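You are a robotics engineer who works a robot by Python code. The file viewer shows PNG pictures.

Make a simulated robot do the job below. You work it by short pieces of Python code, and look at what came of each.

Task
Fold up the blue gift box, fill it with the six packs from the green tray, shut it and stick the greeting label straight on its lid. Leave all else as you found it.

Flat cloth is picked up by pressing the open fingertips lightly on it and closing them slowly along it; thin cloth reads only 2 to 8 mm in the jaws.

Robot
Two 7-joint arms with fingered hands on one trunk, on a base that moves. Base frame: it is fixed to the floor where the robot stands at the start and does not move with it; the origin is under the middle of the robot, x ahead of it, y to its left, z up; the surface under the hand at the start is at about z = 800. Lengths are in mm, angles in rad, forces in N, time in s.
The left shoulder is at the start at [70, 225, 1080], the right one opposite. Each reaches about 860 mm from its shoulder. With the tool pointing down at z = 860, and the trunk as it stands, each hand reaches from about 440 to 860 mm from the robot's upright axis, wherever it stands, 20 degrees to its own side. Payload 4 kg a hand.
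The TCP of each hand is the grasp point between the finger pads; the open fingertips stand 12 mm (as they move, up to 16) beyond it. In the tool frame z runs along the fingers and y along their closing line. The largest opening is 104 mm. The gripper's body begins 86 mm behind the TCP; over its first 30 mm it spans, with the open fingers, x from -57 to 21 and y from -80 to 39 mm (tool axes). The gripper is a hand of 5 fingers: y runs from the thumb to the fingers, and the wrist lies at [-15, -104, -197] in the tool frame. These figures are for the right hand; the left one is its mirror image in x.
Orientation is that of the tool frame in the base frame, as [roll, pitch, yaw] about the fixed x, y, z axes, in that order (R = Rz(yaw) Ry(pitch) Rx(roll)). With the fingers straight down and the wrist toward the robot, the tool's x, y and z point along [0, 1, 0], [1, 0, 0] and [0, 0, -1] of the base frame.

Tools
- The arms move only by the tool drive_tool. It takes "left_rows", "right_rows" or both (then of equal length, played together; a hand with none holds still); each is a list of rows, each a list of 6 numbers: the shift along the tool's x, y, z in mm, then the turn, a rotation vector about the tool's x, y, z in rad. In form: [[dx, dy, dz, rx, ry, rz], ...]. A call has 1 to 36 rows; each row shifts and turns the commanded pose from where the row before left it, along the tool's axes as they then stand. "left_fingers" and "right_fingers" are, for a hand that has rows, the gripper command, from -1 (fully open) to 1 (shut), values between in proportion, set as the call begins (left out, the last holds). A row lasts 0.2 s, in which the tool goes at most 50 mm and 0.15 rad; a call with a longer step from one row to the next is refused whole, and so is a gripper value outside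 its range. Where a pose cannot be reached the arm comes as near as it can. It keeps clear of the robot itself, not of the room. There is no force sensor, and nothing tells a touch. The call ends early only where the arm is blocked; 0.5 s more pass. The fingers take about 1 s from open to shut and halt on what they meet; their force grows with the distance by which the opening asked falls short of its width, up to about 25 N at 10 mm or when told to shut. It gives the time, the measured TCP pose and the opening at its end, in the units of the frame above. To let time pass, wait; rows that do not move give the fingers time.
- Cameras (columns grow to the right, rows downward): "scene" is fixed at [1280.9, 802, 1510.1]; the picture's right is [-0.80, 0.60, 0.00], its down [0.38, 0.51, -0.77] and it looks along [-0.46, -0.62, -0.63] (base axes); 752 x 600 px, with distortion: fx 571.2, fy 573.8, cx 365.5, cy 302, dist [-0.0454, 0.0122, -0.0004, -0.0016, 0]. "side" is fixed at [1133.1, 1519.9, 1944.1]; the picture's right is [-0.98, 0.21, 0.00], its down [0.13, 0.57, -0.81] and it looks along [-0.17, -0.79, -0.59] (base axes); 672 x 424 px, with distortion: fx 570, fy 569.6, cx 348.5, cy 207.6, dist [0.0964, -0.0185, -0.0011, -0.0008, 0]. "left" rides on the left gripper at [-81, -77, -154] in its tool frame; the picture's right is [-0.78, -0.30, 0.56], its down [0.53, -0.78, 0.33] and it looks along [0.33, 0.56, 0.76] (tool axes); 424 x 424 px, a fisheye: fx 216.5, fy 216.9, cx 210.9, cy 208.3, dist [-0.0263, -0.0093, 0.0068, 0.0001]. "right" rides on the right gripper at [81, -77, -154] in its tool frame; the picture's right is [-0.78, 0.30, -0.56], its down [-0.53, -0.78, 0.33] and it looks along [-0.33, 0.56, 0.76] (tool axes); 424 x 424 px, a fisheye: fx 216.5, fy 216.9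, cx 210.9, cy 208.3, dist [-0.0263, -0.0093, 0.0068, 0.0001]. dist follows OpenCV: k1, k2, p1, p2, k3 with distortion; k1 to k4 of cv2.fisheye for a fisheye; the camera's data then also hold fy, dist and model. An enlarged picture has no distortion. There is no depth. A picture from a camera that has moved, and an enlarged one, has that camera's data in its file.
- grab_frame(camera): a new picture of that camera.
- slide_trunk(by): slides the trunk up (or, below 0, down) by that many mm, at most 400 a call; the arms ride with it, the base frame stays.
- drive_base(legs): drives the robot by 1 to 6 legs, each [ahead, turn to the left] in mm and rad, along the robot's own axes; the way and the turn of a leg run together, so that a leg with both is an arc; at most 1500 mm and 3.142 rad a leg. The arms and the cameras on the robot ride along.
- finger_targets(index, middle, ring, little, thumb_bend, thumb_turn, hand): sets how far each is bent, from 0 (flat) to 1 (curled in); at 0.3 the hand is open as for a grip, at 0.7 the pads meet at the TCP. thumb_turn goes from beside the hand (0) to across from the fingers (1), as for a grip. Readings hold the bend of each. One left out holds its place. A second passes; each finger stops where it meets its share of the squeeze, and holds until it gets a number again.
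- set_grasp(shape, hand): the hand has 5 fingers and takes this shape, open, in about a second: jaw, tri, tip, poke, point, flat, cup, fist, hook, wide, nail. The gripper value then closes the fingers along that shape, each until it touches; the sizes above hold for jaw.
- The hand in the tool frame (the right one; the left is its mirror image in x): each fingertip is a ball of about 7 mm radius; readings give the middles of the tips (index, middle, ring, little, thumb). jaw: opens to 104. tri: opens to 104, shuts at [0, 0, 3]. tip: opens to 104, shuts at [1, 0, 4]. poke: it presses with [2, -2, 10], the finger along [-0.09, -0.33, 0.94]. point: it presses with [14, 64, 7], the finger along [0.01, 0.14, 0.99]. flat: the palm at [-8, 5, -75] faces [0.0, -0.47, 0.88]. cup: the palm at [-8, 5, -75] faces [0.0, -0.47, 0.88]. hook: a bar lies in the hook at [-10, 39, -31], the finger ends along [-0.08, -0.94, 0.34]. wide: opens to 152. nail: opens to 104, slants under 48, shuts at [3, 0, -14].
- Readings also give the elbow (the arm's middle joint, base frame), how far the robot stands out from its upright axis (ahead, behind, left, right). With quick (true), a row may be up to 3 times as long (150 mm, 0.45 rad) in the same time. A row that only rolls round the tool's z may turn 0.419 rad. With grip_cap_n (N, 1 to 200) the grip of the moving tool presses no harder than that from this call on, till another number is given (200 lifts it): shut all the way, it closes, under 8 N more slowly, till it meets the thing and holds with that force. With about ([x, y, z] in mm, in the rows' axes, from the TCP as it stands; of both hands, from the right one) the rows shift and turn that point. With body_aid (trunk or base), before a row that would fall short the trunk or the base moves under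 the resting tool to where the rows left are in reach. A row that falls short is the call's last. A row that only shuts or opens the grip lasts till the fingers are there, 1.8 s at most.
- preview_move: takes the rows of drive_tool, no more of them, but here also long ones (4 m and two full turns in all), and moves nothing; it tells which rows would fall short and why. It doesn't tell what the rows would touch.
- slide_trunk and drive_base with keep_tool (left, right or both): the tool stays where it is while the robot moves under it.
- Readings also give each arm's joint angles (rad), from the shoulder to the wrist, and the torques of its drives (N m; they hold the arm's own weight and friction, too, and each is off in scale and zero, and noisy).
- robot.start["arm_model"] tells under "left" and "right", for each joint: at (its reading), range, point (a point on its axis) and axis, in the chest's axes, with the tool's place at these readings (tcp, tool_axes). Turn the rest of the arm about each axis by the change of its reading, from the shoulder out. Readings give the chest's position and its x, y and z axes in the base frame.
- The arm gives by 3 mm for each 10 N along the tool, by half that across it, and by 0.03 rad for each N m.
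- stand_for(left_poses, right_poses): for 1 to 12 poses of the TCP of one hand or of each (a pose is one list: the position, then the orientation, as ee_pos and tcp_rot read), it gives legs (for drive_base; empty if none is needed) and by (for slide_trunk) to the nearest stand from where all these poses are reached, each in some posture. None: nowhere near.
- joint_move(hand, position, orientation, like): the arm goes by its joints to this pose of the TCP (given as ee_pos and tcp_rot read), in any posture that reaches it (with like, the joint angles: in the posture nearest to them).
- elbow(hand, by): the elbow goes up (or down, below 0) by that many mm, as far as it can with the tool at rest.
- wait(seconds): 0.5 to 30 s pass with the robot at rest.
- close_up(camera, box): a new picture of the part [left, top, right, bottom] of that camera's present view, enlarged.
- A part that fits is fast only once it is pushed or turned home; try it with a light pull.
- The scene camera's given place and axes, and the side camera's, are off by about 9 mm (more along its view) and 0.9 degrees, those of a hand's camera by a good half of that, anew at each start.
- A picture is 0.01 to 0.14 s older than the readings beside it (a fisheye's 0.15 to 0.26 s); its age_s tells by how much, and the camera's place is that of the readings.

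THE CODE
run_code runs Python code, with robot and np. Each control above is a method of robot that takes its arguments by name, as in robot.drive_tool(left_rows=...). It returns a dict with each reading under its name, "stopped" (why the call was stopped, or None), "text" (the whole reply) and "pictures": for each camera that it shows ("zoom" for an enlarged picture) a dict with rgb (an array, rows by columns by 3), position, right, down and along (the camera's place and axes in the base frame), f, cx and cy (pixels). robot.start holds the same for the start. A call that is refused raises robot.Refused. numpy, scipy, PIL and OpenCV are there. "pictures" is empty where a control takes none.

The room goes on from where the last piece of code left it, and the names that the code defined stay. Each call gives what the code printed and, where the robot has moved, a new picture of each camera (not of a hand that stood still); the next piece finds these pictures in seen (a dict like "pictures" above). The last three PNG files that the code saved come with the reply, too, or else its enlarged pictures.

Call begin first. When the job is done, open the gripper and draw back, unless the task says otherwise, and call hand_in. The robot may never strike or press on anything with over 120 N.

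Request:
begin()

```text
The code runs in /workdir/runs/start0.
t: 0.0
left_ee_pos: [493.3, 241.7, 1064.0]
left_tcp_rot: [-3.141, -0.001, 1.569]
left_opening: 103.9
left_shape: jaw
left_bend: [0.3, 0.3, 0.3, 0.3, 0.3, 0.97]
left_fingertips: [[-6.5, 58.0, 1.9], [11.2, 58.8, 3.3], [28.5, 60.5, -0.3], [43.2, 57.1, -19.0], [-0.6, -58.9, 1.9]]
left_joint angles: [1.332, 0.813, -0.6, 2.047, 1.14, -2.011, 0.846]
left_joint torques: [13.44, 2.08, 6.1, 1.23, -0.44, 0.4, -0.02]
left_elbow: [299.9, 456.2, 1038.7]
right_ee_pos: [556.8, -202.3, 1046.6]
right_tcp_rot: [-3.141, 0.002, 1.571]
right_opening: 103.4
right_shape: jaw
right_bend: [0.3, 0.3, 0.3, 0.3, 0.3, 0.97]
right_fingertips: [[6.5, 57.8, 2.7], [-11.3, 59.1, 3.3], [-28.0, 58.9, 0.3], [-42.3, 57.5, -19.4], [0.3, -57.9, 1.9]]
right_joint angles: [1.515, 0.77, -0.96, 1.854, -2.019, 1.768, -2.257]
right_joint torques: [14.03, 0.65, 5.19, -0.18, -0.63, -0.39, 0.07]
right_elbow: [317.8, -441.2, 1079.4]
trunk travel left (down, up): [-575.0, 365.0]
robot x, y, heading: [-1.7, 0.3, -0.007]
stands out: [633.0, 270.0, 538.0, 522.0]
chest position: [-0.1, 0.1, 1080.5]
chest axes: [[1.0, 0.0, -0.0002], [0.0, 1.0, 0.0], [0.0002, 0.0, 1.0]]
at 0 s; pictures: scene, right, left, side
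```

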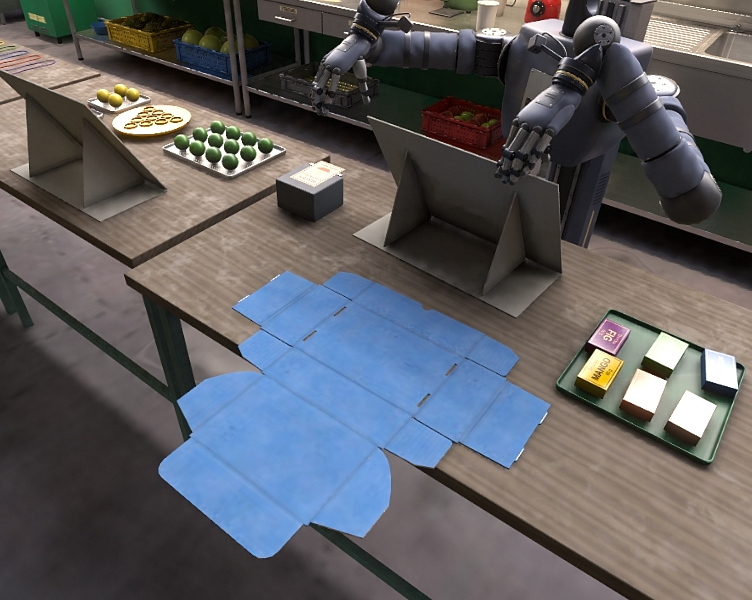

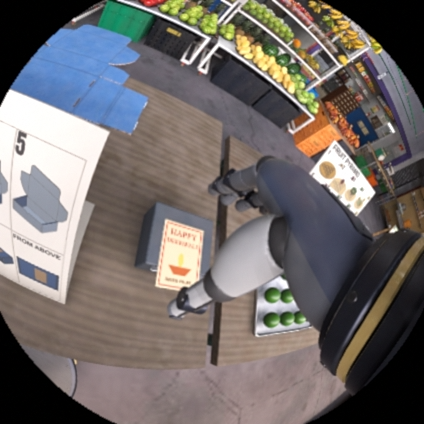

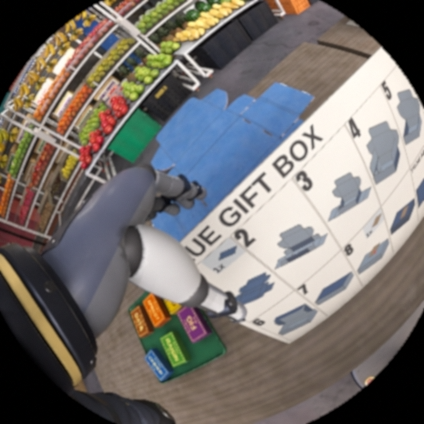

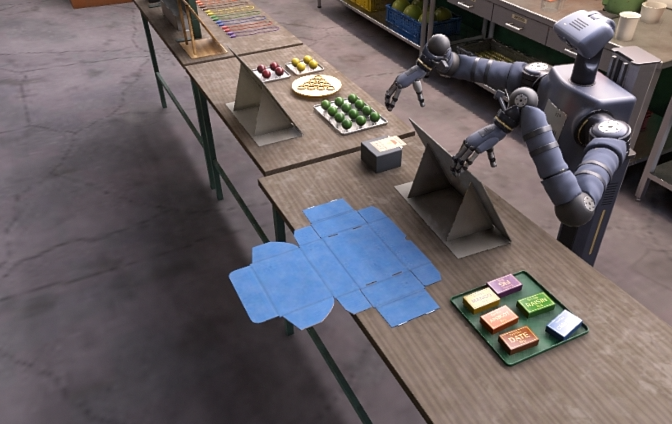

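```python
import numpy as np, cv2, json
from PIL import Image
print(robot.start.keys())
print(json.dumps(robot.start["arm_model"], default=lambda o: np.asarray(o).tolist()))
for k,v in robot.start["pictures"].items():
    print(k,{a:(b if a!='rgb' else b.shape) for a,b in v.items()})
r=robot.close_up(camera="left", box=[170,60,424,350])
print(r['text'])
r2=robot.close_up(camera="scene", box=[140,250,570,580])
r3=robot.close_up(camera="right", box=[0,80,240,320])
```

```text
dict_keys(['stopped', 'text', 't', 'left_ee_pos', 'left_tcp_rot', 'left_opening', 'left_shape', 'left_bend', 'left_fingertips', 'left_joint angles', 'left_joint torques', 'left_elbow', 'right_ee_pos', 'right_tcp_rot', 'right_opening', 'right_shape', 'right_bend', 'right_fingertips', 'right_joint angles', 'right_joint torques', 'right_elbow', 'trunk travel left (down, up)', 'robot x, y, heading', 'stands out', 'chest position', 'chest axes', 'pictures', 'arm_model'])
{"left": {"at": [1.33099, 0.8142, -0.60022, 2.04727, 1.13918, -2.0101, 0.84701], "range": [[-1.15192, 2.96706], [-0.40143, 2.56563], [-2.56563, 2.56563], [0.03491, 2.51327], [-2.86234, 2.86234], [-2.00713, 2.00713], [-3.00197, 3.00197]], "point": [[69.8, 155.0, 0.1], [69.8, 225.0, 0.1], [135.8, 297.0, -16.0], [301.8, 457.2, -39.6], [341.2, 399.3, 33.4], [388.1, 256.4, 181.1], [421.2, 256.4, 137.2]], "axis": [[0.0, -1.0, 0.0], [0.2374, 0.0, 0.9714], [-0.6669, -0.7272, 0.1629], [0.4488, -0.5665, -0.6911], [-0.2228, 0.678, -0.7004], [-0.5982, -0.6624, -0.4509], [-0.6019, 0.0, 0.7986]], "slides": [false, false, false, false, false, false, false], "tcp": [492.6, 241.4, -16.1], "tool_axes": [[-0.0002, 1.0, -0.0001], [1.0, 0.0002, 0.0001], [0.0001, -0.0001, -1.0]]}, "right": {"at": [1.51529, 0.77056, -0.96028, 1.85389, -2.019, 1.76837, -2.25636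], "range": [[-1.15192, 2.96706], [-0.40143, 2.56563], [-2.56563, 2.56563], [0.03491, 2.51327], [-2.86234, 2.86234], [-2.00713, 2.00713], [-3.00197, 3.00197]], "point": [[69.8, -155.0, 0.1], [69.8, -225.0, 0.1], [140.7, -294.0, -3.9], [318.3, -443.1, -2.2], [372.8, -377.9, 52.7], [452.4, -217.9, 164.5], [485.5, -217.9, 120.5]], "axis": [[0.0, -1.0, 0.0], [-0.0553, 0.0, -0.9985], [0.7164, -0.6965, -0.0397], [-0.3533, -0.4113, 0.8402], [0.3775, 0.7591, 0.5304], [-0.6183, 0.633, -0.4659], [0.6019, 0.0001, -0.7986]], "slides": [false, false, false, false, false, false, false], "tcp": [556.9, -202.9, -32.8], "tool_axes": [[-0.0001, 1.0, 0.0], [1.0, 0.0001, 0.0001], [0.0001, 0.0, -1.0]]}}
scene {'position': array([1280.9,  802. , 1510.1]), 'right': array([-0.7995,  0.6006,  0.    ]), 'down': array([ 0.3807,  0.5068, -0.7734]), 'along': array([-0.4645, -0.6184, -0.6339]), 'f': 571.2, 'cx': 365.5, 'cy': 302.0, 'fy': 573.8, 'dist': array([-0.0454,  0.0122, -0.0004, -0.0016,  0.    ]), 'model': 'radial', 'age_s': 0.093, 'rgb': (600, 752, 3)}
right {'position': array([ 481.1, -119.8, 1202.1]), 'right': array([ 0.2966, -0.7759,  0.5568]), 'down': array([-0.777 , -0.5351, -0.3317]), 'along': array([ 0.5553, -0.3343, -0.7615]), 'f': 216.5, 'cx': 210.9, 'cy': 208.3, 'fy': 216.9, 'dist': array([-0.0263, -0.0093,  0.0068,  0.0001]), 'model': 'fisheye', 'age_s': 0.179, 'rgb': (424, 424, 3)}
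left {'position': array([ 415.1,  160. , 1218.7]), 'right': array([-0.2957, -0.7763, -0.5568]), 'down': array([-0.7764,  0.5349, -0.3332]), 'along': array([ 0.5564,  0.3338, -0.7609]), 'f': 216.5, 'cx': 210.9, 'cy': 208.3, 'fy': 216.9, 'dist': array([-0.0263, -0.0093,  0.0068,  0.0001]), 'model': 'fisheye', 'age_s': 0.178, 'rgb': (424, 424, 3)}
side {'position': array([1133.1, 1519.9, 1944.1]), 'right': array([-0.9768,  0.2143,  0.    ]), 'down': array([ 0.1256,  0.5724, -0.8103]), 'along': array([-0.1736, -0.7915, -0.5861]), 'f': 570.0, 'cx': 348.5, 'cy': 207.6, 'fy': 569.6, 'dist': array([ 0.0964, -0.0185, -0.0011, -0.0008,  0.    ]), 'model': 'radial', 'age_s': 0.107, 'rgb': (424, 672, 3)}
0.46 times; it has an f, cx and cy of its own
at 0 s; pictures: 002_zoom.png, 003_zoom.png, 004_zoom.png
```

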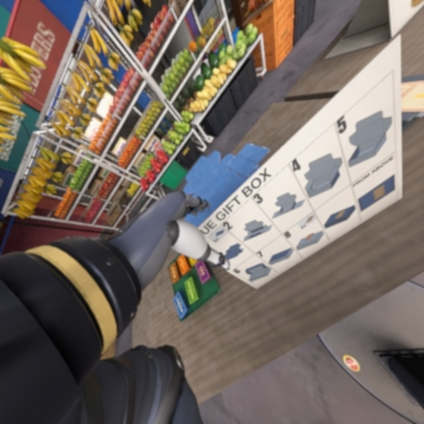

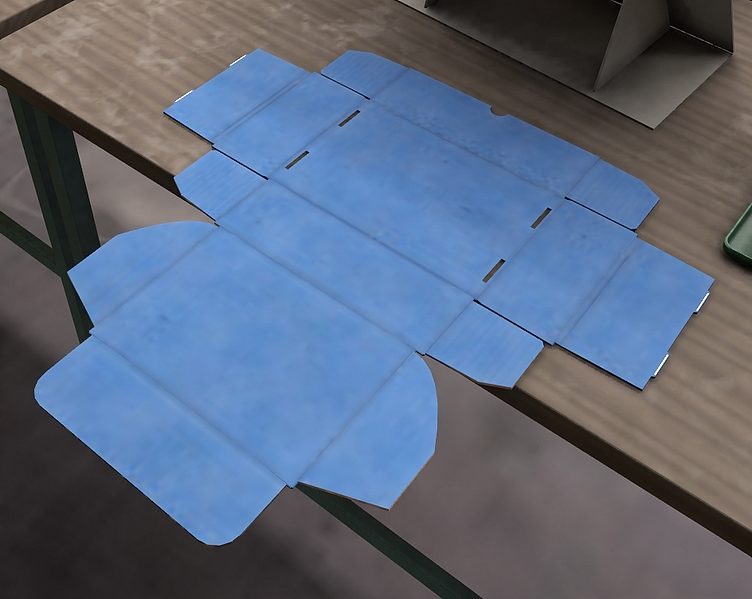

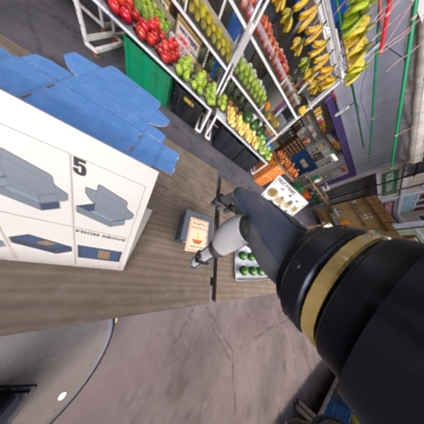

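```python
for b in ([200,220,320,340],[300,150,400,250],[330,220,420,310]):
    r=robot.close_up(camera="left", box=b)
    print(r['text'], {a:(b if a!='rgb' else b.shape) for a,b in r['pictures']['zoom'].items()})
```

```text
2.63 times; it has an f, cx and cy of its own {'position': array([ 415.1,  160. , 1218.7]), 'right': array([-0.2957, -0.7763, -0.5568]), 'down': array([-0.7764,  0.5349, -0.3332]), 'along': array([ 0.5564,  0.3338, -0.7609]), 'f': 569.1, 'cx': 39.6, 'cy': -31.1, 'age_s': 0.178, 'rgb': (424, 424, 3)}
2.27 times; it has an f, cx and cy of its own {'position': array([ 415.1,  160. , 1218.7]), 'right': array([-0.2957, -0.7763, -0.5568]), 'down': array([-0.7764,  0.5349, -0.3332]), 'along': array([ 0.5564,  0.3338, -0.7609]), 'f': 490.8, 'cx': -215.9, 'cy': 241.5, 'age_s': 0.178, 'rgb': (424, 424, 3)}
1.64 times; it has an f, cx and cy of its own {'position': array([ 415.1,  160. , 1218.7]), 'right': array([-0.2957, -0.7763, -0.5568]), 'down': array([-0.7764,  0.5349, -0.3332]), 'along': array([ 0.5564,  0.3338, -0.7609]), 'f': 354.7, 'cx': -220.5, 'cy': 44.6, 'age_s': 0.178, 'rgb': (424, 424, 3)}
at 0 s; pictures: 005_zoom.png, 006_zoom.png, 007_zoom.png
```

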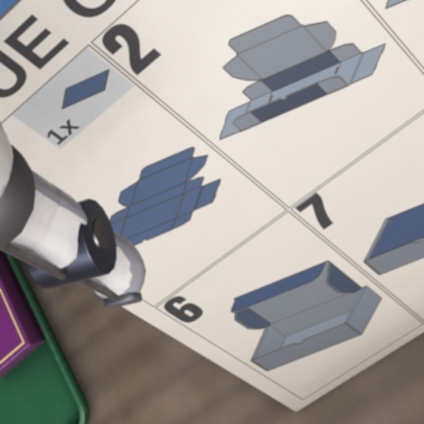

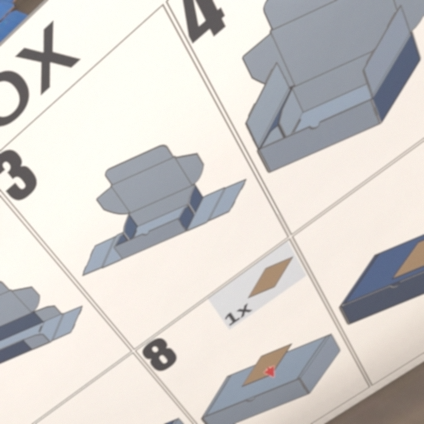

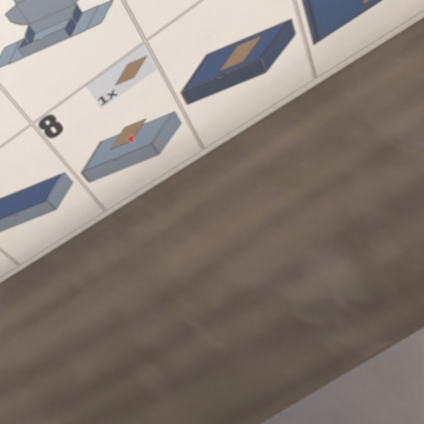

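```python
import time
from scipy.spatial.transform import Rotation as Rot
np.set_printoptions(precision=1,suppress=True,linewidth=160)
def proj(cam,P):
    P=np.asarray(P,float); d=P-cam['position']
    x=d@cam['right']; y=d@cam['down']; z=d@cam['along']
    f=cam['f']; fy=cam.get('fy',f); m=cam.get('model')
    if m=='fisheye':
        r=np.hypot(x,y)+1e-9; th=np.arctan2(r,z); k=cam['dist']
        td=th*(1+k[0]*th**2+k[1]*th**4+k[2]*th**6+k[3]*th**8)
        u=x/r*td; v=y/r*td
    else:
        z=np.where(z<1e-3,1e-3,z); u=x/z; v=y/z
        if m=='radial':
            k1,k2,p1,p2,k3=cam['dist']; r2=u*u+v*v; s=1+k1*r2+k2*r2**2+k3*r2**3
            u,v=u*s+2*p1*u*v+p2*(r2+2*u*u), v*s+p1*(r2+2*v*v)+2*p2*u*v
    return np.stack([f*u+cam['cx'],fy*v+cam['cy']],-1)
def ray(cam,uv):
    f=cam['f']; fy=cam.get('fy',f); m=cam.get('model')
    u=(uv[0]-cam['cx'])/f; v=(uv[1]-cam['cy'])/fy
    if m=='fisheye':
        td=np.hypot(u,v)+1e-12; th=td; k=cam['dist']
        for _ in range(30): th=td/(1+k[0]*th**2+k[1]*th**4+k[2]*th**6+k[3]*th**8)
        d=np.array([u/td*np.sin(th),v/td*np.sin(th),np.cos(th)])
    else:
        if m=='radial':
            K=np.array([[f,0,cam['cx']],[0,fy,cam['cy']],[0,0,1]])
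            u,v=cv2.undistortPoints(np.array([[uv]],float),K,np.array(cam['dist']))[0,0]
        d=np.array([u,v,1.])
    d=d[0]*cam['right']+d[1]*cam['down']+d[2]*cam['along']
    return d/np.linalg.norm(d)
def onz(cam,uv,z):
    d=ray(cam,uv); p=cam['position']; return p+d*(z-p[2])/d[2]
def tri(obs):
    A=np.zeros((3,3));b=np.zeros(3)
    for cam,uv in obs:
        d=ray(cam,uv);M=np.eye(3)-np.outer(d,d);A+=M;b+=M@cam['position']
    P=np.linalg.solve(A,b)
    res=[np.linalg.norm(np.cross(P-c['position'],ray(c,uv))) for c,uv in obs]
    return P,np.round(res,1)
def warp(cam,O,U,V,w,h):
    ii,jj=np.meshgrid(np.arange(w),np.arange(h))
    P=np.asarray(O)+ii[...,None]*np.asarray(U)+jj[...,None]*np.asarray(V)
    uv=proj(cam,P).astype(np.float32)
    img=cv2.remap(cam['rgb'],uv[...,0],uv[...,1],cv2.INTER_CUBIC)
    H,W=cam['rgb'].shape[:2]
    m=(uv[...,0]>1)&(uv[...,0]<W-2)&(uv[...,1]>1)&(uv[...,1]<H-2)
    return img,m
def save(img,name): Image.fromarray(np.ascontiguousarray(img)).save(name)
S0=robot.start['pictures']
# card corners
for a,b in [((368,117),(411,119)),((559,184),(484,188)),((561,272),(511,240)),((517,317),(457,258)),((353,235),(395,187)),((125,276),(259,179))]:
    print(tri([(S0['scene'],a),(S0['side'],b)]))
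```

```text
(array([ 538.8, -177.4, 1030.1]), array([1.5, 1.5]))
(array([ 470.5,  287.9, 1039.8]), array([0.3, 0.3]))
(array([326.3, 247.8, 777.8]), array([12.2, 12.2]))
(array([527.3, 297. , 783.3]), array([10.2, 10.2]))
(array([ 580.5, -184.1,  742.3]), array([6.6, 6.6]))
(array([1069.8, -514. ,  637.5]), array([5.8, 5.8]))
at 0 s; pictures: none, as the robot has not moved
```

```python
def topview(cam,z,x0,x1,y0,y1,s=1.0,grid=50):
    # image: up = +x, left = +y
    w=int((y1-y0)/s);h=int((x1-x0)/s)
    img,m=warp(cam,[x1,y1,z],[0,-s,0],[-s,0,0],w,h)
    img=img.copy()
    if grid:
        ov=img.copy()
        for x in range(int(np.ceil(x0/grid)*grid),int(x1)+1,grid):
            j=int(round((x1-x)/s)); cv2.line(ov,(0,j),(w,j),(255,255,0),1)
        for y in range(int(np.ceil(y0/grid)*grid),int(y1)+1,grid):
            i=int(round((y1-y)/s)); cv2.line(ov,(i,0),(i,h),(255,255,0),1)
        img=cv2.addWeighted(img,0.75,ov,0.25,0)
        for x in range(int(np.ceil(x0/grid)*grid),int(x1)+1,grid):
            j=int(round((x1-x)/s)); cv2.putText(img,str(x),(0,j-2),0,0.35,(255,255,0),1)
        for y in range(int(np.ceil(y0/grid)*grid),int(y1)+1,grid):
            i=int(round((y1-y)/s)); cv2.putText(img,str(y),(i+1,10),0,0.33,(255,255,0),1)
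    return img
save(topview(S0['scene'],800,250,1200,-400,850,1.2),'a.png')
save(topview(S0['side'],800,250,1200,-400,850,1.2),'b.png')
save(topview(S0['left'],800,250,1200,-400,850,1.2),'c.png')
```

```text
at 0 s; pictures: a.png, b.png, c.png
```

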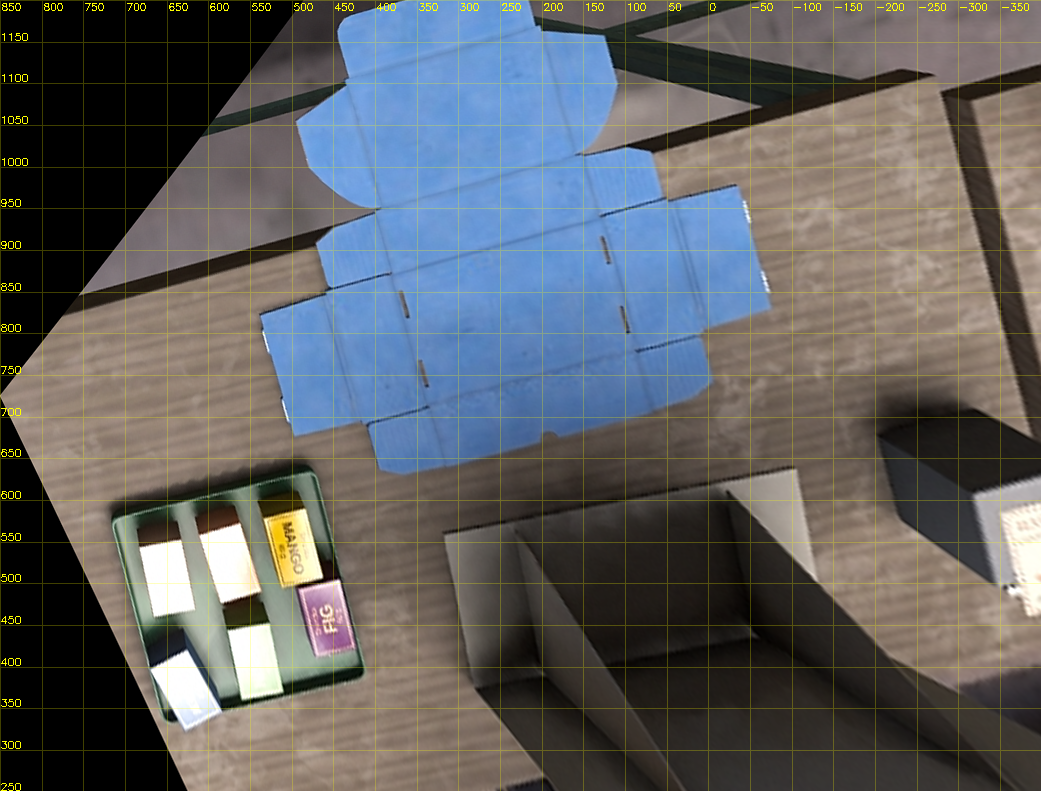

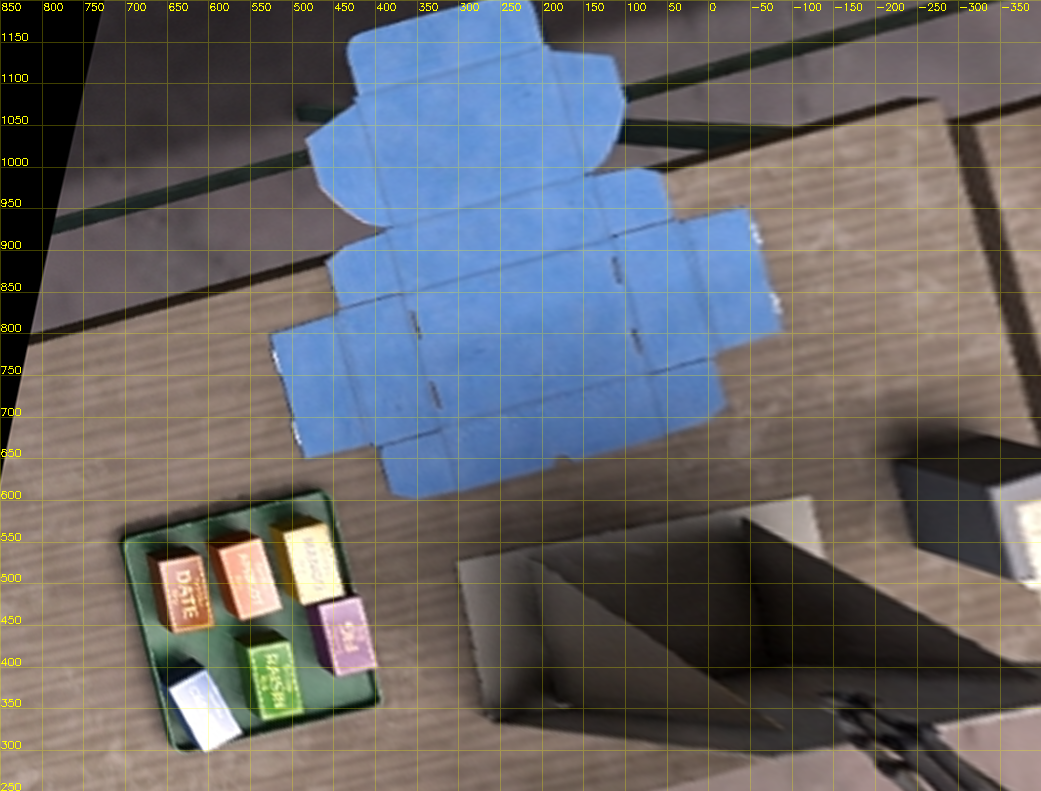

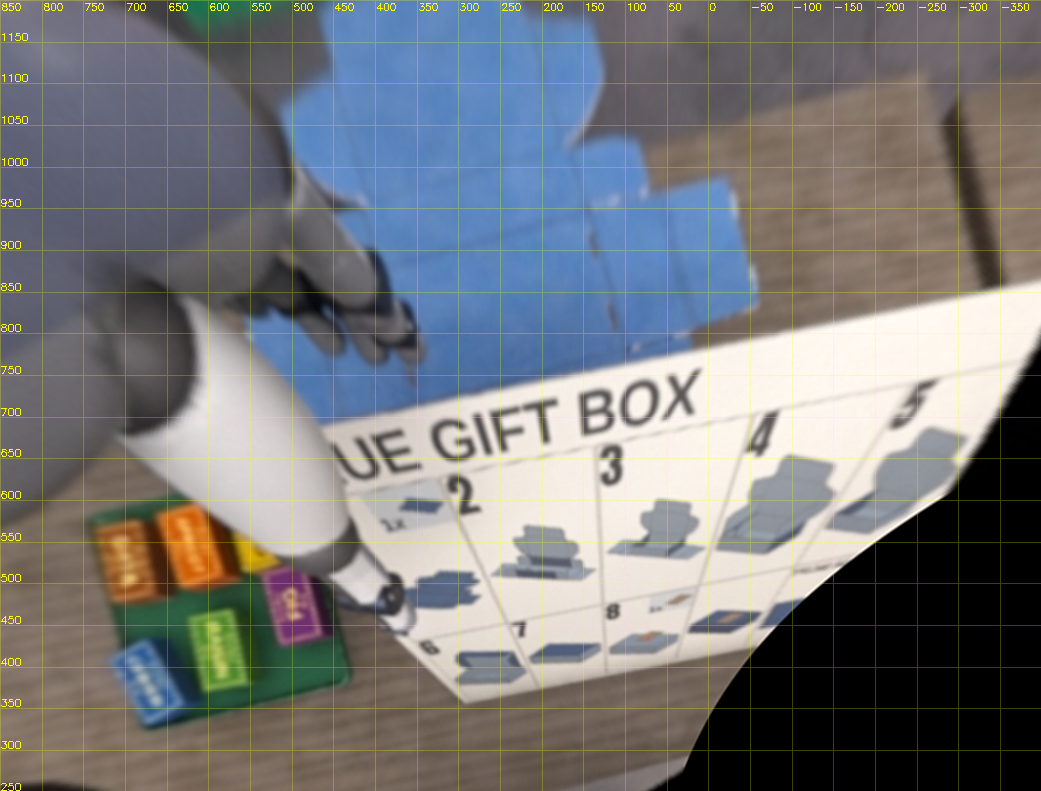

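```python
ZL=robot.close_up(camera="left", box=[170,60,424,350])['pictures']['zoom']
ZR=robot.close_up(camera="right", box=[0,80,240,320])['pictures']['zoom']
TR=tri([(S0['right'],(109,131)),(ZL,(401,36)),(S0['scene'],(368,117)),(S0['side'],(411,119))]);print(TR)
BR=tri([(S0['right'],(65,303)),(ZL,(403,198))]);print(BR)
TL=tri([(S0['scene'],(559,184)),(S0['side'],(484,188))]);print(TL)
BL=tri([(S0['left'],(290,343)),(S0['scene'],(561,272)),(S0['side'],(511,240))]);print(BL)
print('table corner',tri([(S0['right'],(222,121)),(S0['scene'],(125,276)),(S0['side'],(259,179))]))
print('blank tip',tri([(S0['right'],(148,97)),(S0['scene'],(233,308)),(S0['side'],(303,210))]))
print('blank tip',tri([(S0['right'],(130,134)),(S0['scene'],(287,272)),(S0['side'],(343,198))]))
print('table near', onz(S0['right'],(210,365),800), onz(S0['right'],(60,355),800), onz(ZL,(200,380),800), onz(ZL,(400,285),800))
```

```text
(array([ 581.4,  -88.5, 1073.6]), array([10.9,  3.9, 20.3, 12.6]))
(array([ 437.4, -107.3,  832.2]), array([2.3, 2.3]))
(array([ 470.5,  287.9, 1039.8]), array([0.3, 0.3]))
(array([357.5, 280.3, 810.5]), array([ 5.9, 17.2, 15.8]))
table corner (array([1094. , -228.3,  816.1]), array([14.6, 22. , 18.7]))
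blank tip (array([964.3,  -5.1, 817.9]), array([14.5, 20.6, 14.8]))
blank tip (array([819.4, -46.2, 815.8]), array([16. , 22.6, 15.3]))
table near [ 425.4 -427.2  800. ] [ 338.4 -130.8  800. ] [173.2 603.6 800. ] [297.4   8.6 800. ]
at 0 s; pictures: 008_zoom.png, 009_zoom.png
```

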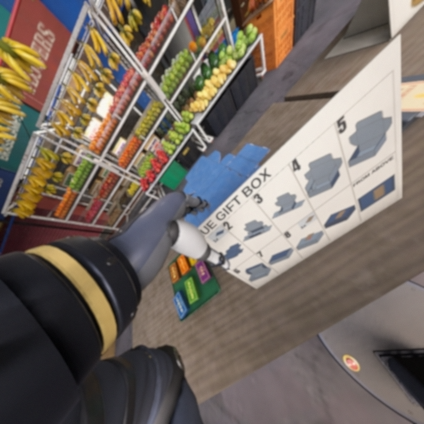

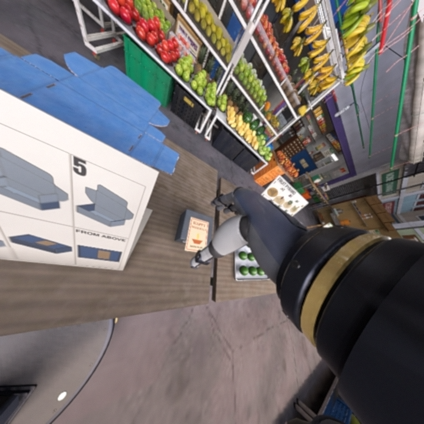

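```python
ST=dict(robot.start)
def upd(r):
    global ST
    for k,v in r.items():
        if k!='pictures': ST[k]=v
    if r.get('stopped'): print('STOPPED:',r['stopped'])
    return r
def Rm(rpy): return Rot.from_euler('xyz',rpy).as_matrix()
def rpy(R): return Rot.from_matrix(R).as_euler('xyz')
def pose(h): return np.array(ST[h+'_ee_pos'],float), Rm(ST[h+'_tcp_rot'])
def Rz(a): return Rot.from_euler('z',a,degrees=True).as_matrix()
def Ry(a): return Rot.from_euler('y',a,degrees=True).as_matrix()
def Rx(a): return Rot.from_euler('x',a,degrees=True).as_matrix()
RD=np.array([[0,1,0],[1,0,0],[0,0,-1.]])
r=upd(robot.slide_trunk(by=170)); print(r['text'])
```

```text
t: 2.9
left_ee_pos: [494.5, 241.3, 1233.1]
left_tcp_rot: [-3.139, -0.001, 1.569]
left_opening: 103.9
left_shape: jaw
left_bend: [0.3, 0.3, 0.3, 0.3, 0.3, 0.97]
left_fingertips: [[-6.5, 58.0, 1.9], [11.2, 58.8, 3.3], [28.5, 60.5, -0.3], [43.2, 57.1, -19.0], [-0.6, -58.9, 1.9]]
left_joint angles: [1.326, 0.815, -0.599, 2.049, 1.136, -2.009, 0.846]
left_joint torques: [14.21, 2.93, 6.76, 1.45, -0.38, 0.32, -0.02]
left_elbow: [305.5, 453.8, 1210.4]
right_ee_pos: [557.4, -202.9, 1216.1]
right_tcp_rot: [-3.139, 0.002, 1.571]
right_opening: 103.4
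right_shape: jaw
right_bend: [0.3, 0.3, 0.3, 0.3, 0.3, 0.97]
right_fingertips: [[6.5, 57.8, 2.7], [-11.3, 59.1, 3.3], [-28.0, 58.9, 0.3], [-42.3, 57.5, -19.4], [0.3, -57.9, 1.9]]
right_joint angles: [1.51, 0.771, -0.958, 1.857, -2.021, 1.768, -2.257]
right_joint torques: [14.81, 0.03, 5.82, 0.07, -0.48, -0.32, 0.03]
right_elbow: [316.4, -443.6, 1247.4]
trunk travel left (down, up): [-745.0, 195.0]
robot x, y, heading: [-1.7, 0.3, -0.007]
stands out: [634.0, 270.0, 538.0, 523.0]
chest position: [0.9, 0.8, 1249.8]
chest axes: [[1.0, 0.0, -0.0005], [0.0, 1.0, 0.0001], [0.0005, -0.0001, 1.0]]
at 3 s; pictures: scene, right, left, side
```

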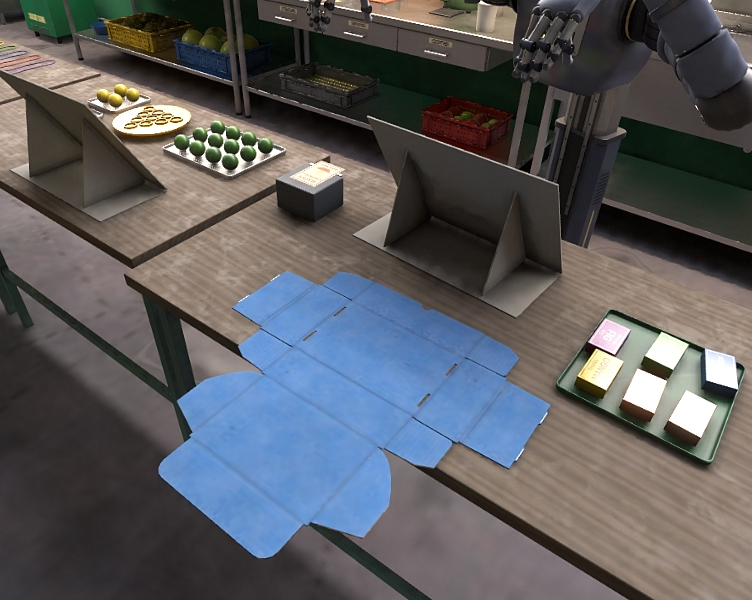

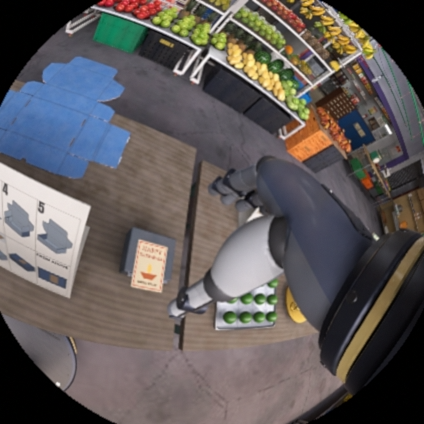

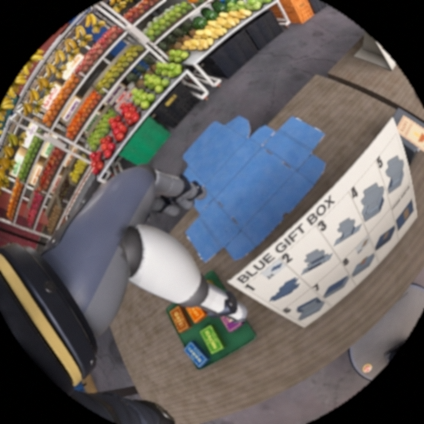

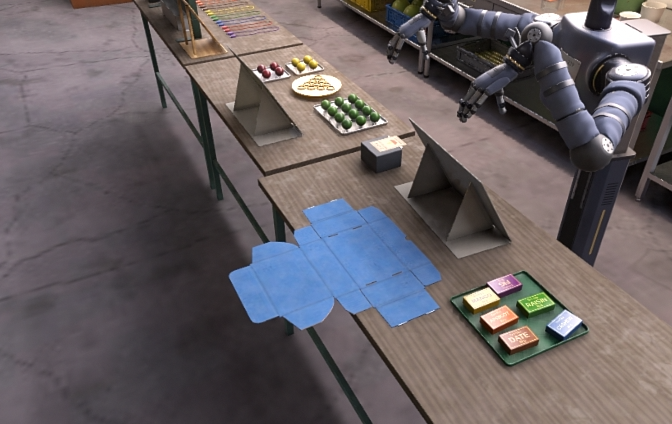

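```python
S1=dict(seen)
L=S1['left']
BLc=onz(L,(302,327),800); BRc=onz(L,(419,221),800)
print(BLc,BRc,np.linalg.norm(BLc-BRc))
print(tri([(L,(229,279)),(S0['scene'],(559,184)),(S0['side'],(484,188))]))
print(tri([(L,(397,115)),(S1['right'],(91,206)),(S0['right'],(109,131)),(ZL,(401,36))]))
def stitch(camname,O,U,V,w,h,nx,ny,cam=None,pad=3):
    cam=cam or robot.grab_frame(camera=camname)['pictures'][camname]
    out,_=warp(cam,O,U,V,w,h); out=out.copy()
    H,W=cam['rgb'].shape[:2]
    O,U,V=map(np.asarray,(O,U,V))
    for a in range(nx):
        for b in range(ny):
            i0,i1=a*w//nx,(a+1)*w//nx; j0,j1=b*h//ny,(b+1)*h//ny
            c=proj(cam,[O+i*U+j*V for i in (i0,(i0+i1)/2,i1) for j in (j0,(j0+j1)/2,j1)])
            box=[max(0,c[:,0].min()-pad),max(0,c[:,1].min()-pad),min(W-1,c[:,0].max()+pad),min(H-1,c[:,1].max()+pad)]
            if box[2]-box[0]<5 or box[3]-box[1]<5: continue
            try: z=robot.close_up(camera=camname,box=[int(round(t)) for t in box])['pictures']['zoom']
            except Exception as e: print(e); continue
            im,m=warp(z,O+i0*U+j0*V,U,V,i1-i0,j1-j0)
            out[j0:j1,i0:i1][m]=im[m]
    return out
TLc=tri([(L,(229,279)),(S0['scene'],(559,184)),(S0['side'],(484,188))])[0]
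U=(BRc-BLc)/1300; V=(BLc-TLc); V=V-U*(V@U)/(U@U); hh=int(np.linalg.norm(V)/np.linalg.norm(U)); V=V/hh
img=stitch('left',BLc-V*hh-30*U,U,V,1400,hh+20,6,4)
save(img,'card.png')
```

```text
[361.2 294.6 800. ] [ 426.5 -126.9  800. ] 426.5119688226582
(array([ 500.8,  315.9, 1063.3]), array([ 7.1,  8.2, 13.4]))
(array([ 573.8,  -82.9, 1084.6]), array([9.3, 6.8, 2.8, 7.7]))
at 3 s; pictures: card.png
```

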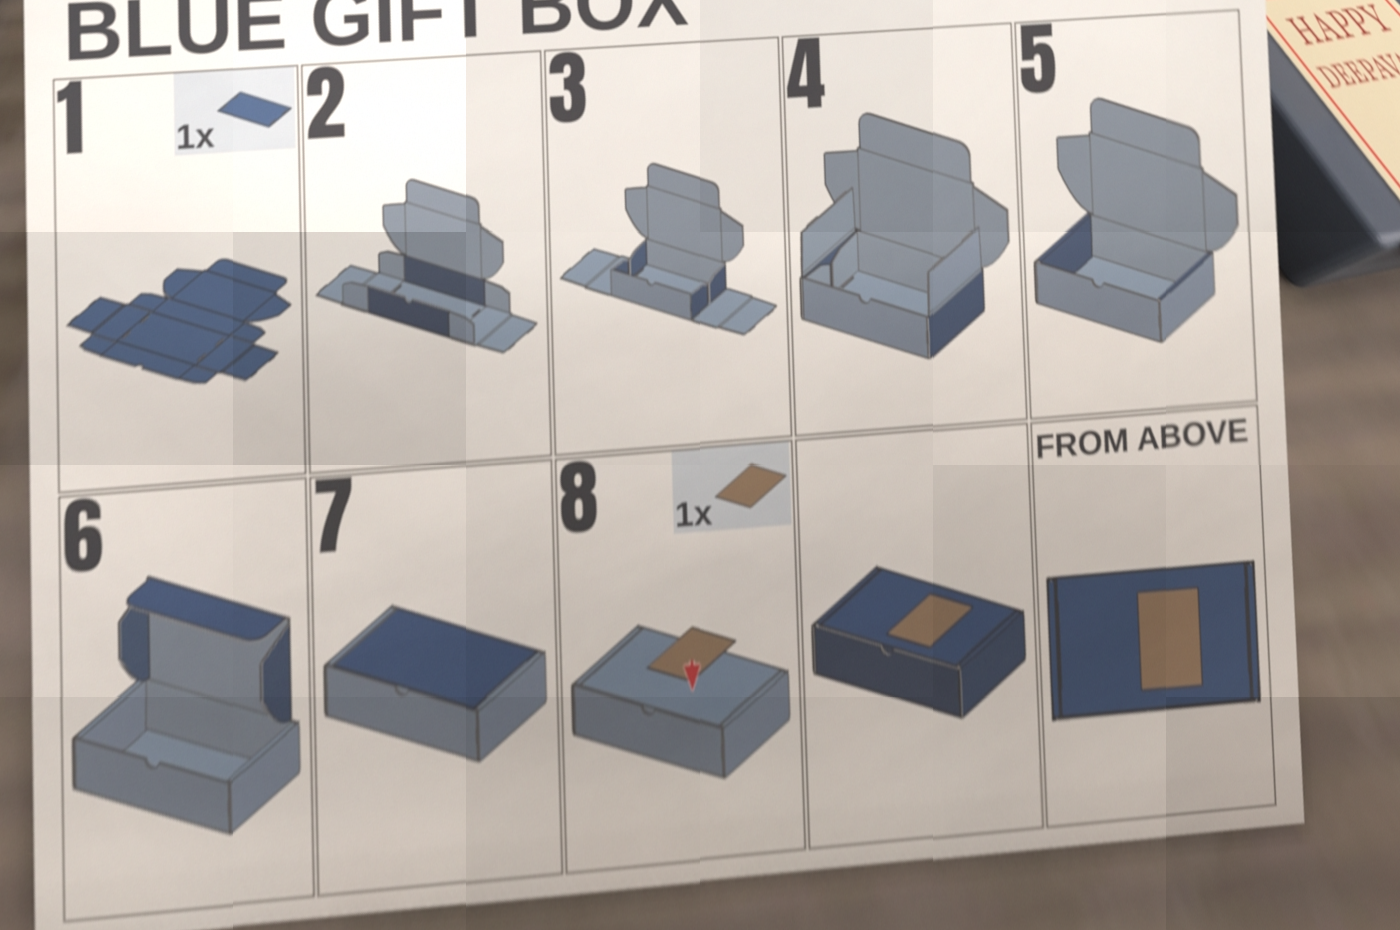

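```python
robot.close_up(camera="scene", box=[400,340,560,475])
robot.close_up(camera="scene", box=[225,260,385,385])
robot.close_up(camera="scene", box=[255,140,365,228])
```

```text
at 3 s; pictures: 037_zoom.png, 038_zoom.png, 039_zoom.png
```

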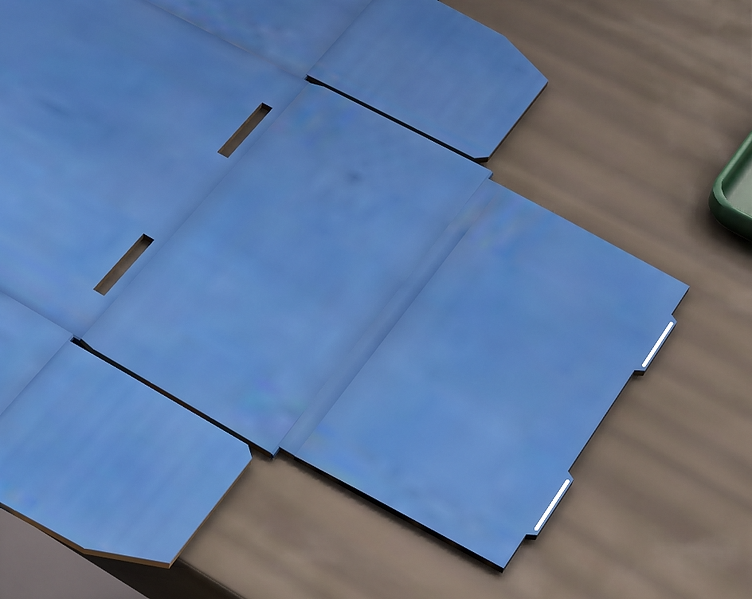

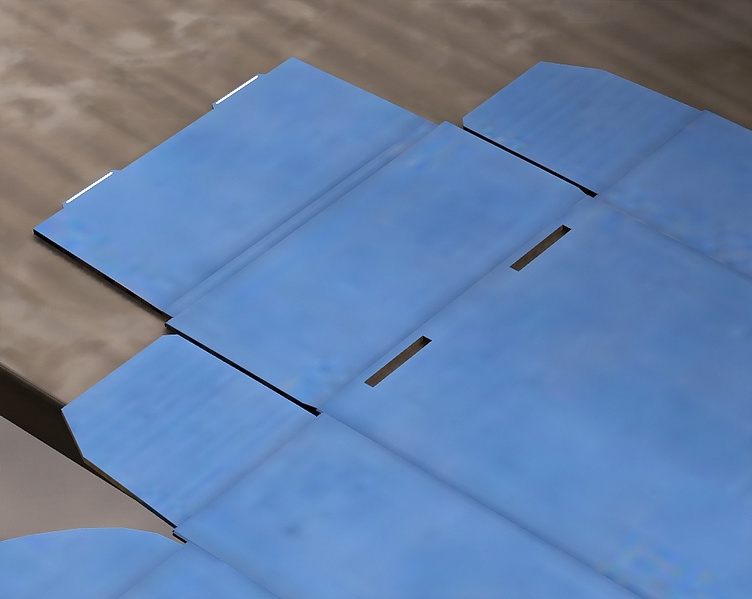

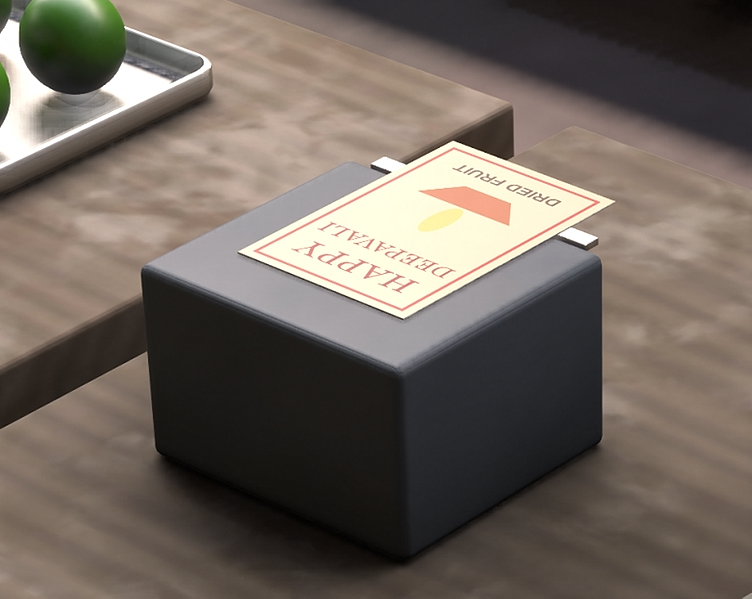

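```python
save(topview(S1['left'],800,-400,1500,-600,1800,2.5,grid=200),'a.png')
save(topview(S1['left'],0,-1500,3500,-2000,3500,6,grid=500),'b.png')
save(topview(S1['side'],0,-2000,2500,-3000,2000,6,grid=500),'c.png')
```

```text
at 3 s; pictures: a.png, b.png, c.png
```

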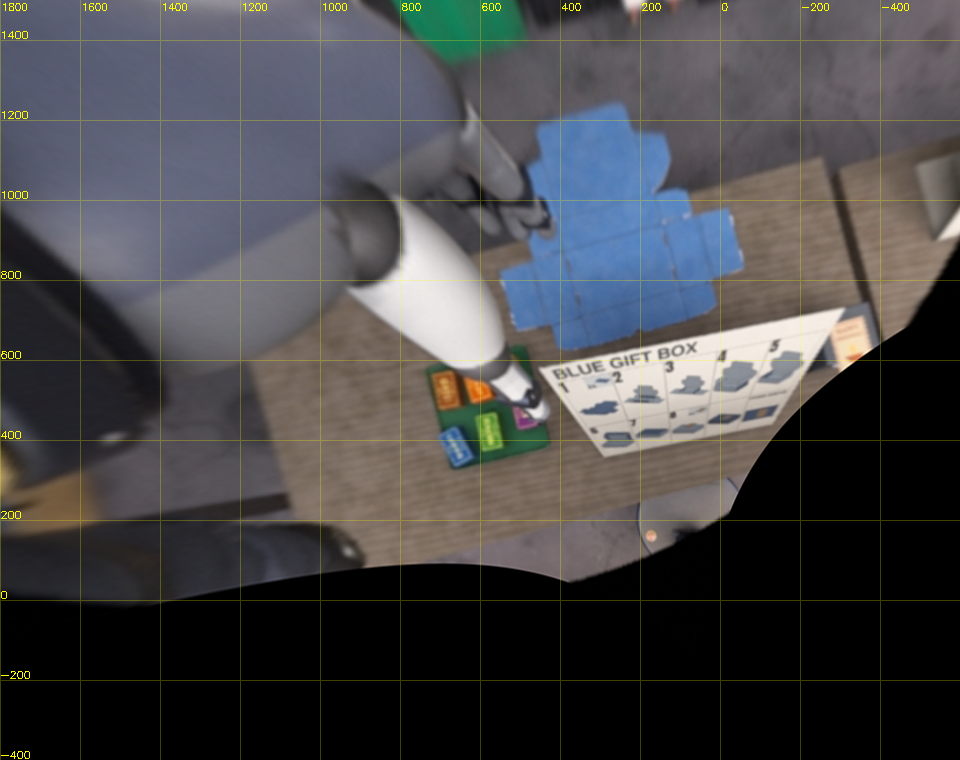

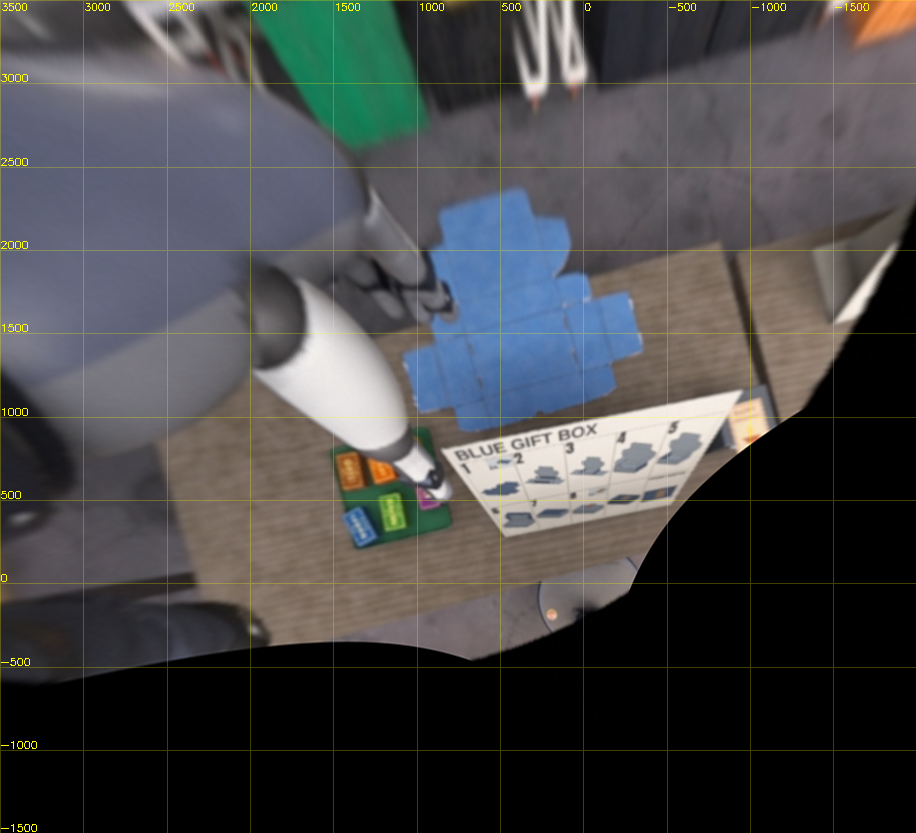

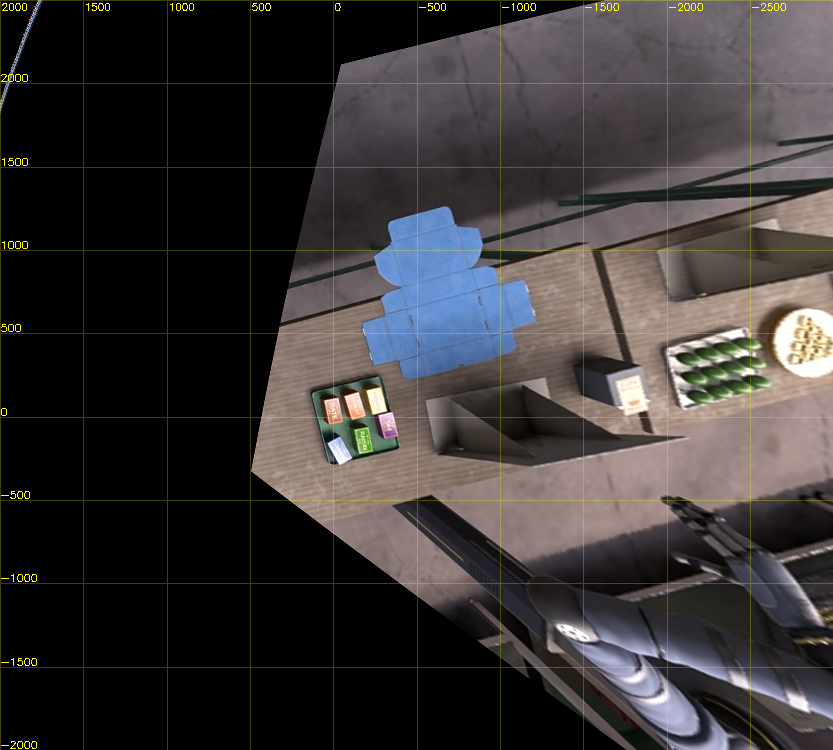

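```python
CMD={h:pose(h) for h in ('left','right')}
def sync(*hs):
    for h in (hs or ('left','right')): CMD[h]=pose(h)
def seg(a,b,n):
    rv=Rot.from_matrix(a[1].T@b[1]).as_rotvec()
    return [(a[0]+(b[0]-a[0])*i/n, a[1]@Rot.from_rotvec(rv*i/n).as_matrix()) for i in range(1,n+1)]
def nsteps(a,b,mm,rad):
    return max(1,int(np.ceil(np.linalg.norm(b[0]-a[0])/mm-1e-6)),int(np.ceil(np.linalg.norm(Rot.from_matrix(a[1].T@b[1]).as_rotvec())/rad-1e-6)))
def rows_of(start,path):
    rows=[];p,R=start
    for q,Q in path:
        rows.append([float(v) for v in list(R.T@(q-p))+list(Rot.from_matrix(R.T@Q).as_rotvec())]); p,R=q,Q
    return rows
def fill(h,t,prev):
    if isinstance(t,tuple): p,R=t
    else: p,R=t,None
    return (np.array(prev[0] if p is None else p,float), np.array(prev[1] if R is None else R,float))
def plan(left=None,right=None,mm=35,rad=0.12):
    # left/right: list of waypoints (equal count if both)
    W={h:w for h,w in (('left',left),('right',right)) if w is not None}
    n=max(len(w) for w in W.values())
    paths={h:[] for h in W}; cur={h:CMD[h] for h in W}
    for i in range(n):
        tg={h:fill(h,W[h][min(i,len(W[h])-1)],cur[h]) for h in W}
        k=max(nsteps(cur[h],tg[h],mm,rad) for h in W)
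        for h in W: paths[h]+=seg(cur[h],tg[h],k); cur[h]=tg[h]
    return paths
def err(h):
    p,R=pose(h); return p-CMD[h][0], np.degrees(Rot.from_matrix(R@CMD[h][1].T).as_rotvec())
def mv(left=None,right=None,mm=35,rad=0.12,lf=None,rf=None,quiet=False,**kw):
    paths=plan(left,right,mm,rad); n=len(next(iter(paths.values())))
    for i in range(0,n,36):
        a=dict(kw)
        for h in paths: a[h+'_rows']=rows_of(CMD[h],paths[h][i:i+36])
        if i==0:
            if lf is not None: a['left_fingers']=lf
            if rf is not None: a['right_fingers']=rf
        r=upd(robot.drive_tool(**a))
        for h in paths: CMD[h]=paths[h][i:i+36][-1]
        if r.get('stopped'):
            print(r['text'][:600]); 
            for h in paths: print(h,'err',*err(h)); 
            sync(*paths); raise RuntimeError('stopped')
    if not quiet:
        for h in paths: print(h,'at',pose(h)[0],'err',*err(h),'open',ST[h+'_opening'])
    return r
def prev(left=None,right=None):
    paths=plan(left,right,100,0.3)
    r=robot.preview_move(**{h+'_rows':rows_of(CMD[h],paths[h]) for h in paths}); print(r['text']); return r
# kinematics
AM=robot.start['arm_model']
def fk(h,q):
    m=AM[h]; T=np.eye(4); pts=[]; axs=[]
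    for i in range(7):
        a=np.array(m['axis'][i]);a=a/np.linalg.norm(a);p=np.array(m['point'][i])
        pts.append(T[:3,:3]@p+T[:3,3]); axs.append(T[:3,:3]@a)
        R=Rot.from_rotvec(a*(q[i]-m['at'][i])).as_matrix(); A=np.eye(4);A[:3,:3]=R;A[:3,3]=p-R@p; T=T@A
    return T[:3,:3]@np.array(m['tcp'])+T[:3,3], T[:3,:3]@np.array(m['tool_axes']).T, np.array(pts), np.array(axs)
def chest(): return np.array(ST['chest position']), np.array(ST['chest axes']).T
for h in ('left','right'):
    p,R,_,_=fk(h,ST[h+'_joint angles']); c,C=chest(); print(c+C@p, pose(h)[0])
VIEWS=[]
def snap(h):
    r=robot.grab_frame(camera=h); c=r['pictures'][h]; return c
for h in('left','right'):
    VIEWS.append((h,S0[h],(np.array(robot.start[h+'_ee_pos']),Rm(robot.start[h+'_tcp_rot'])))); VIEWS.append((h,S1[h],pose(h)))
prev(left=[([480,420,1230],Rz(70)@RD)],right=[([600,-100,1230],Rz(30)@RD)])
```

```text
[ 493.7  242.6 1232. ] [ 494.5  241.3 1233.1]
[ 557.4 -201.9 1215.1] [ 557.4 -202.9 1216.1]
every row is in reach
left fingertips at the last pose, as now bent (base frame): [[503.0, 472.0, 1227.0], [488.0, 479.0, 1226.0], [472.0, 486.0, 1230.0], [457.0, 488.0, 1249.0], [458.0, 364.0, 1228.0]]
right fingertips at the last pose, as now bent (base frame): [[647.0, -66.0, 1228.0], [656.0, -80.0, 1227.0], [665.0, -95.0, 1231.0], [670.0, -109.0, 1250.0], [549.0, -129.0, 1229.0]]
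at 3 s; pictures: scene, side
```

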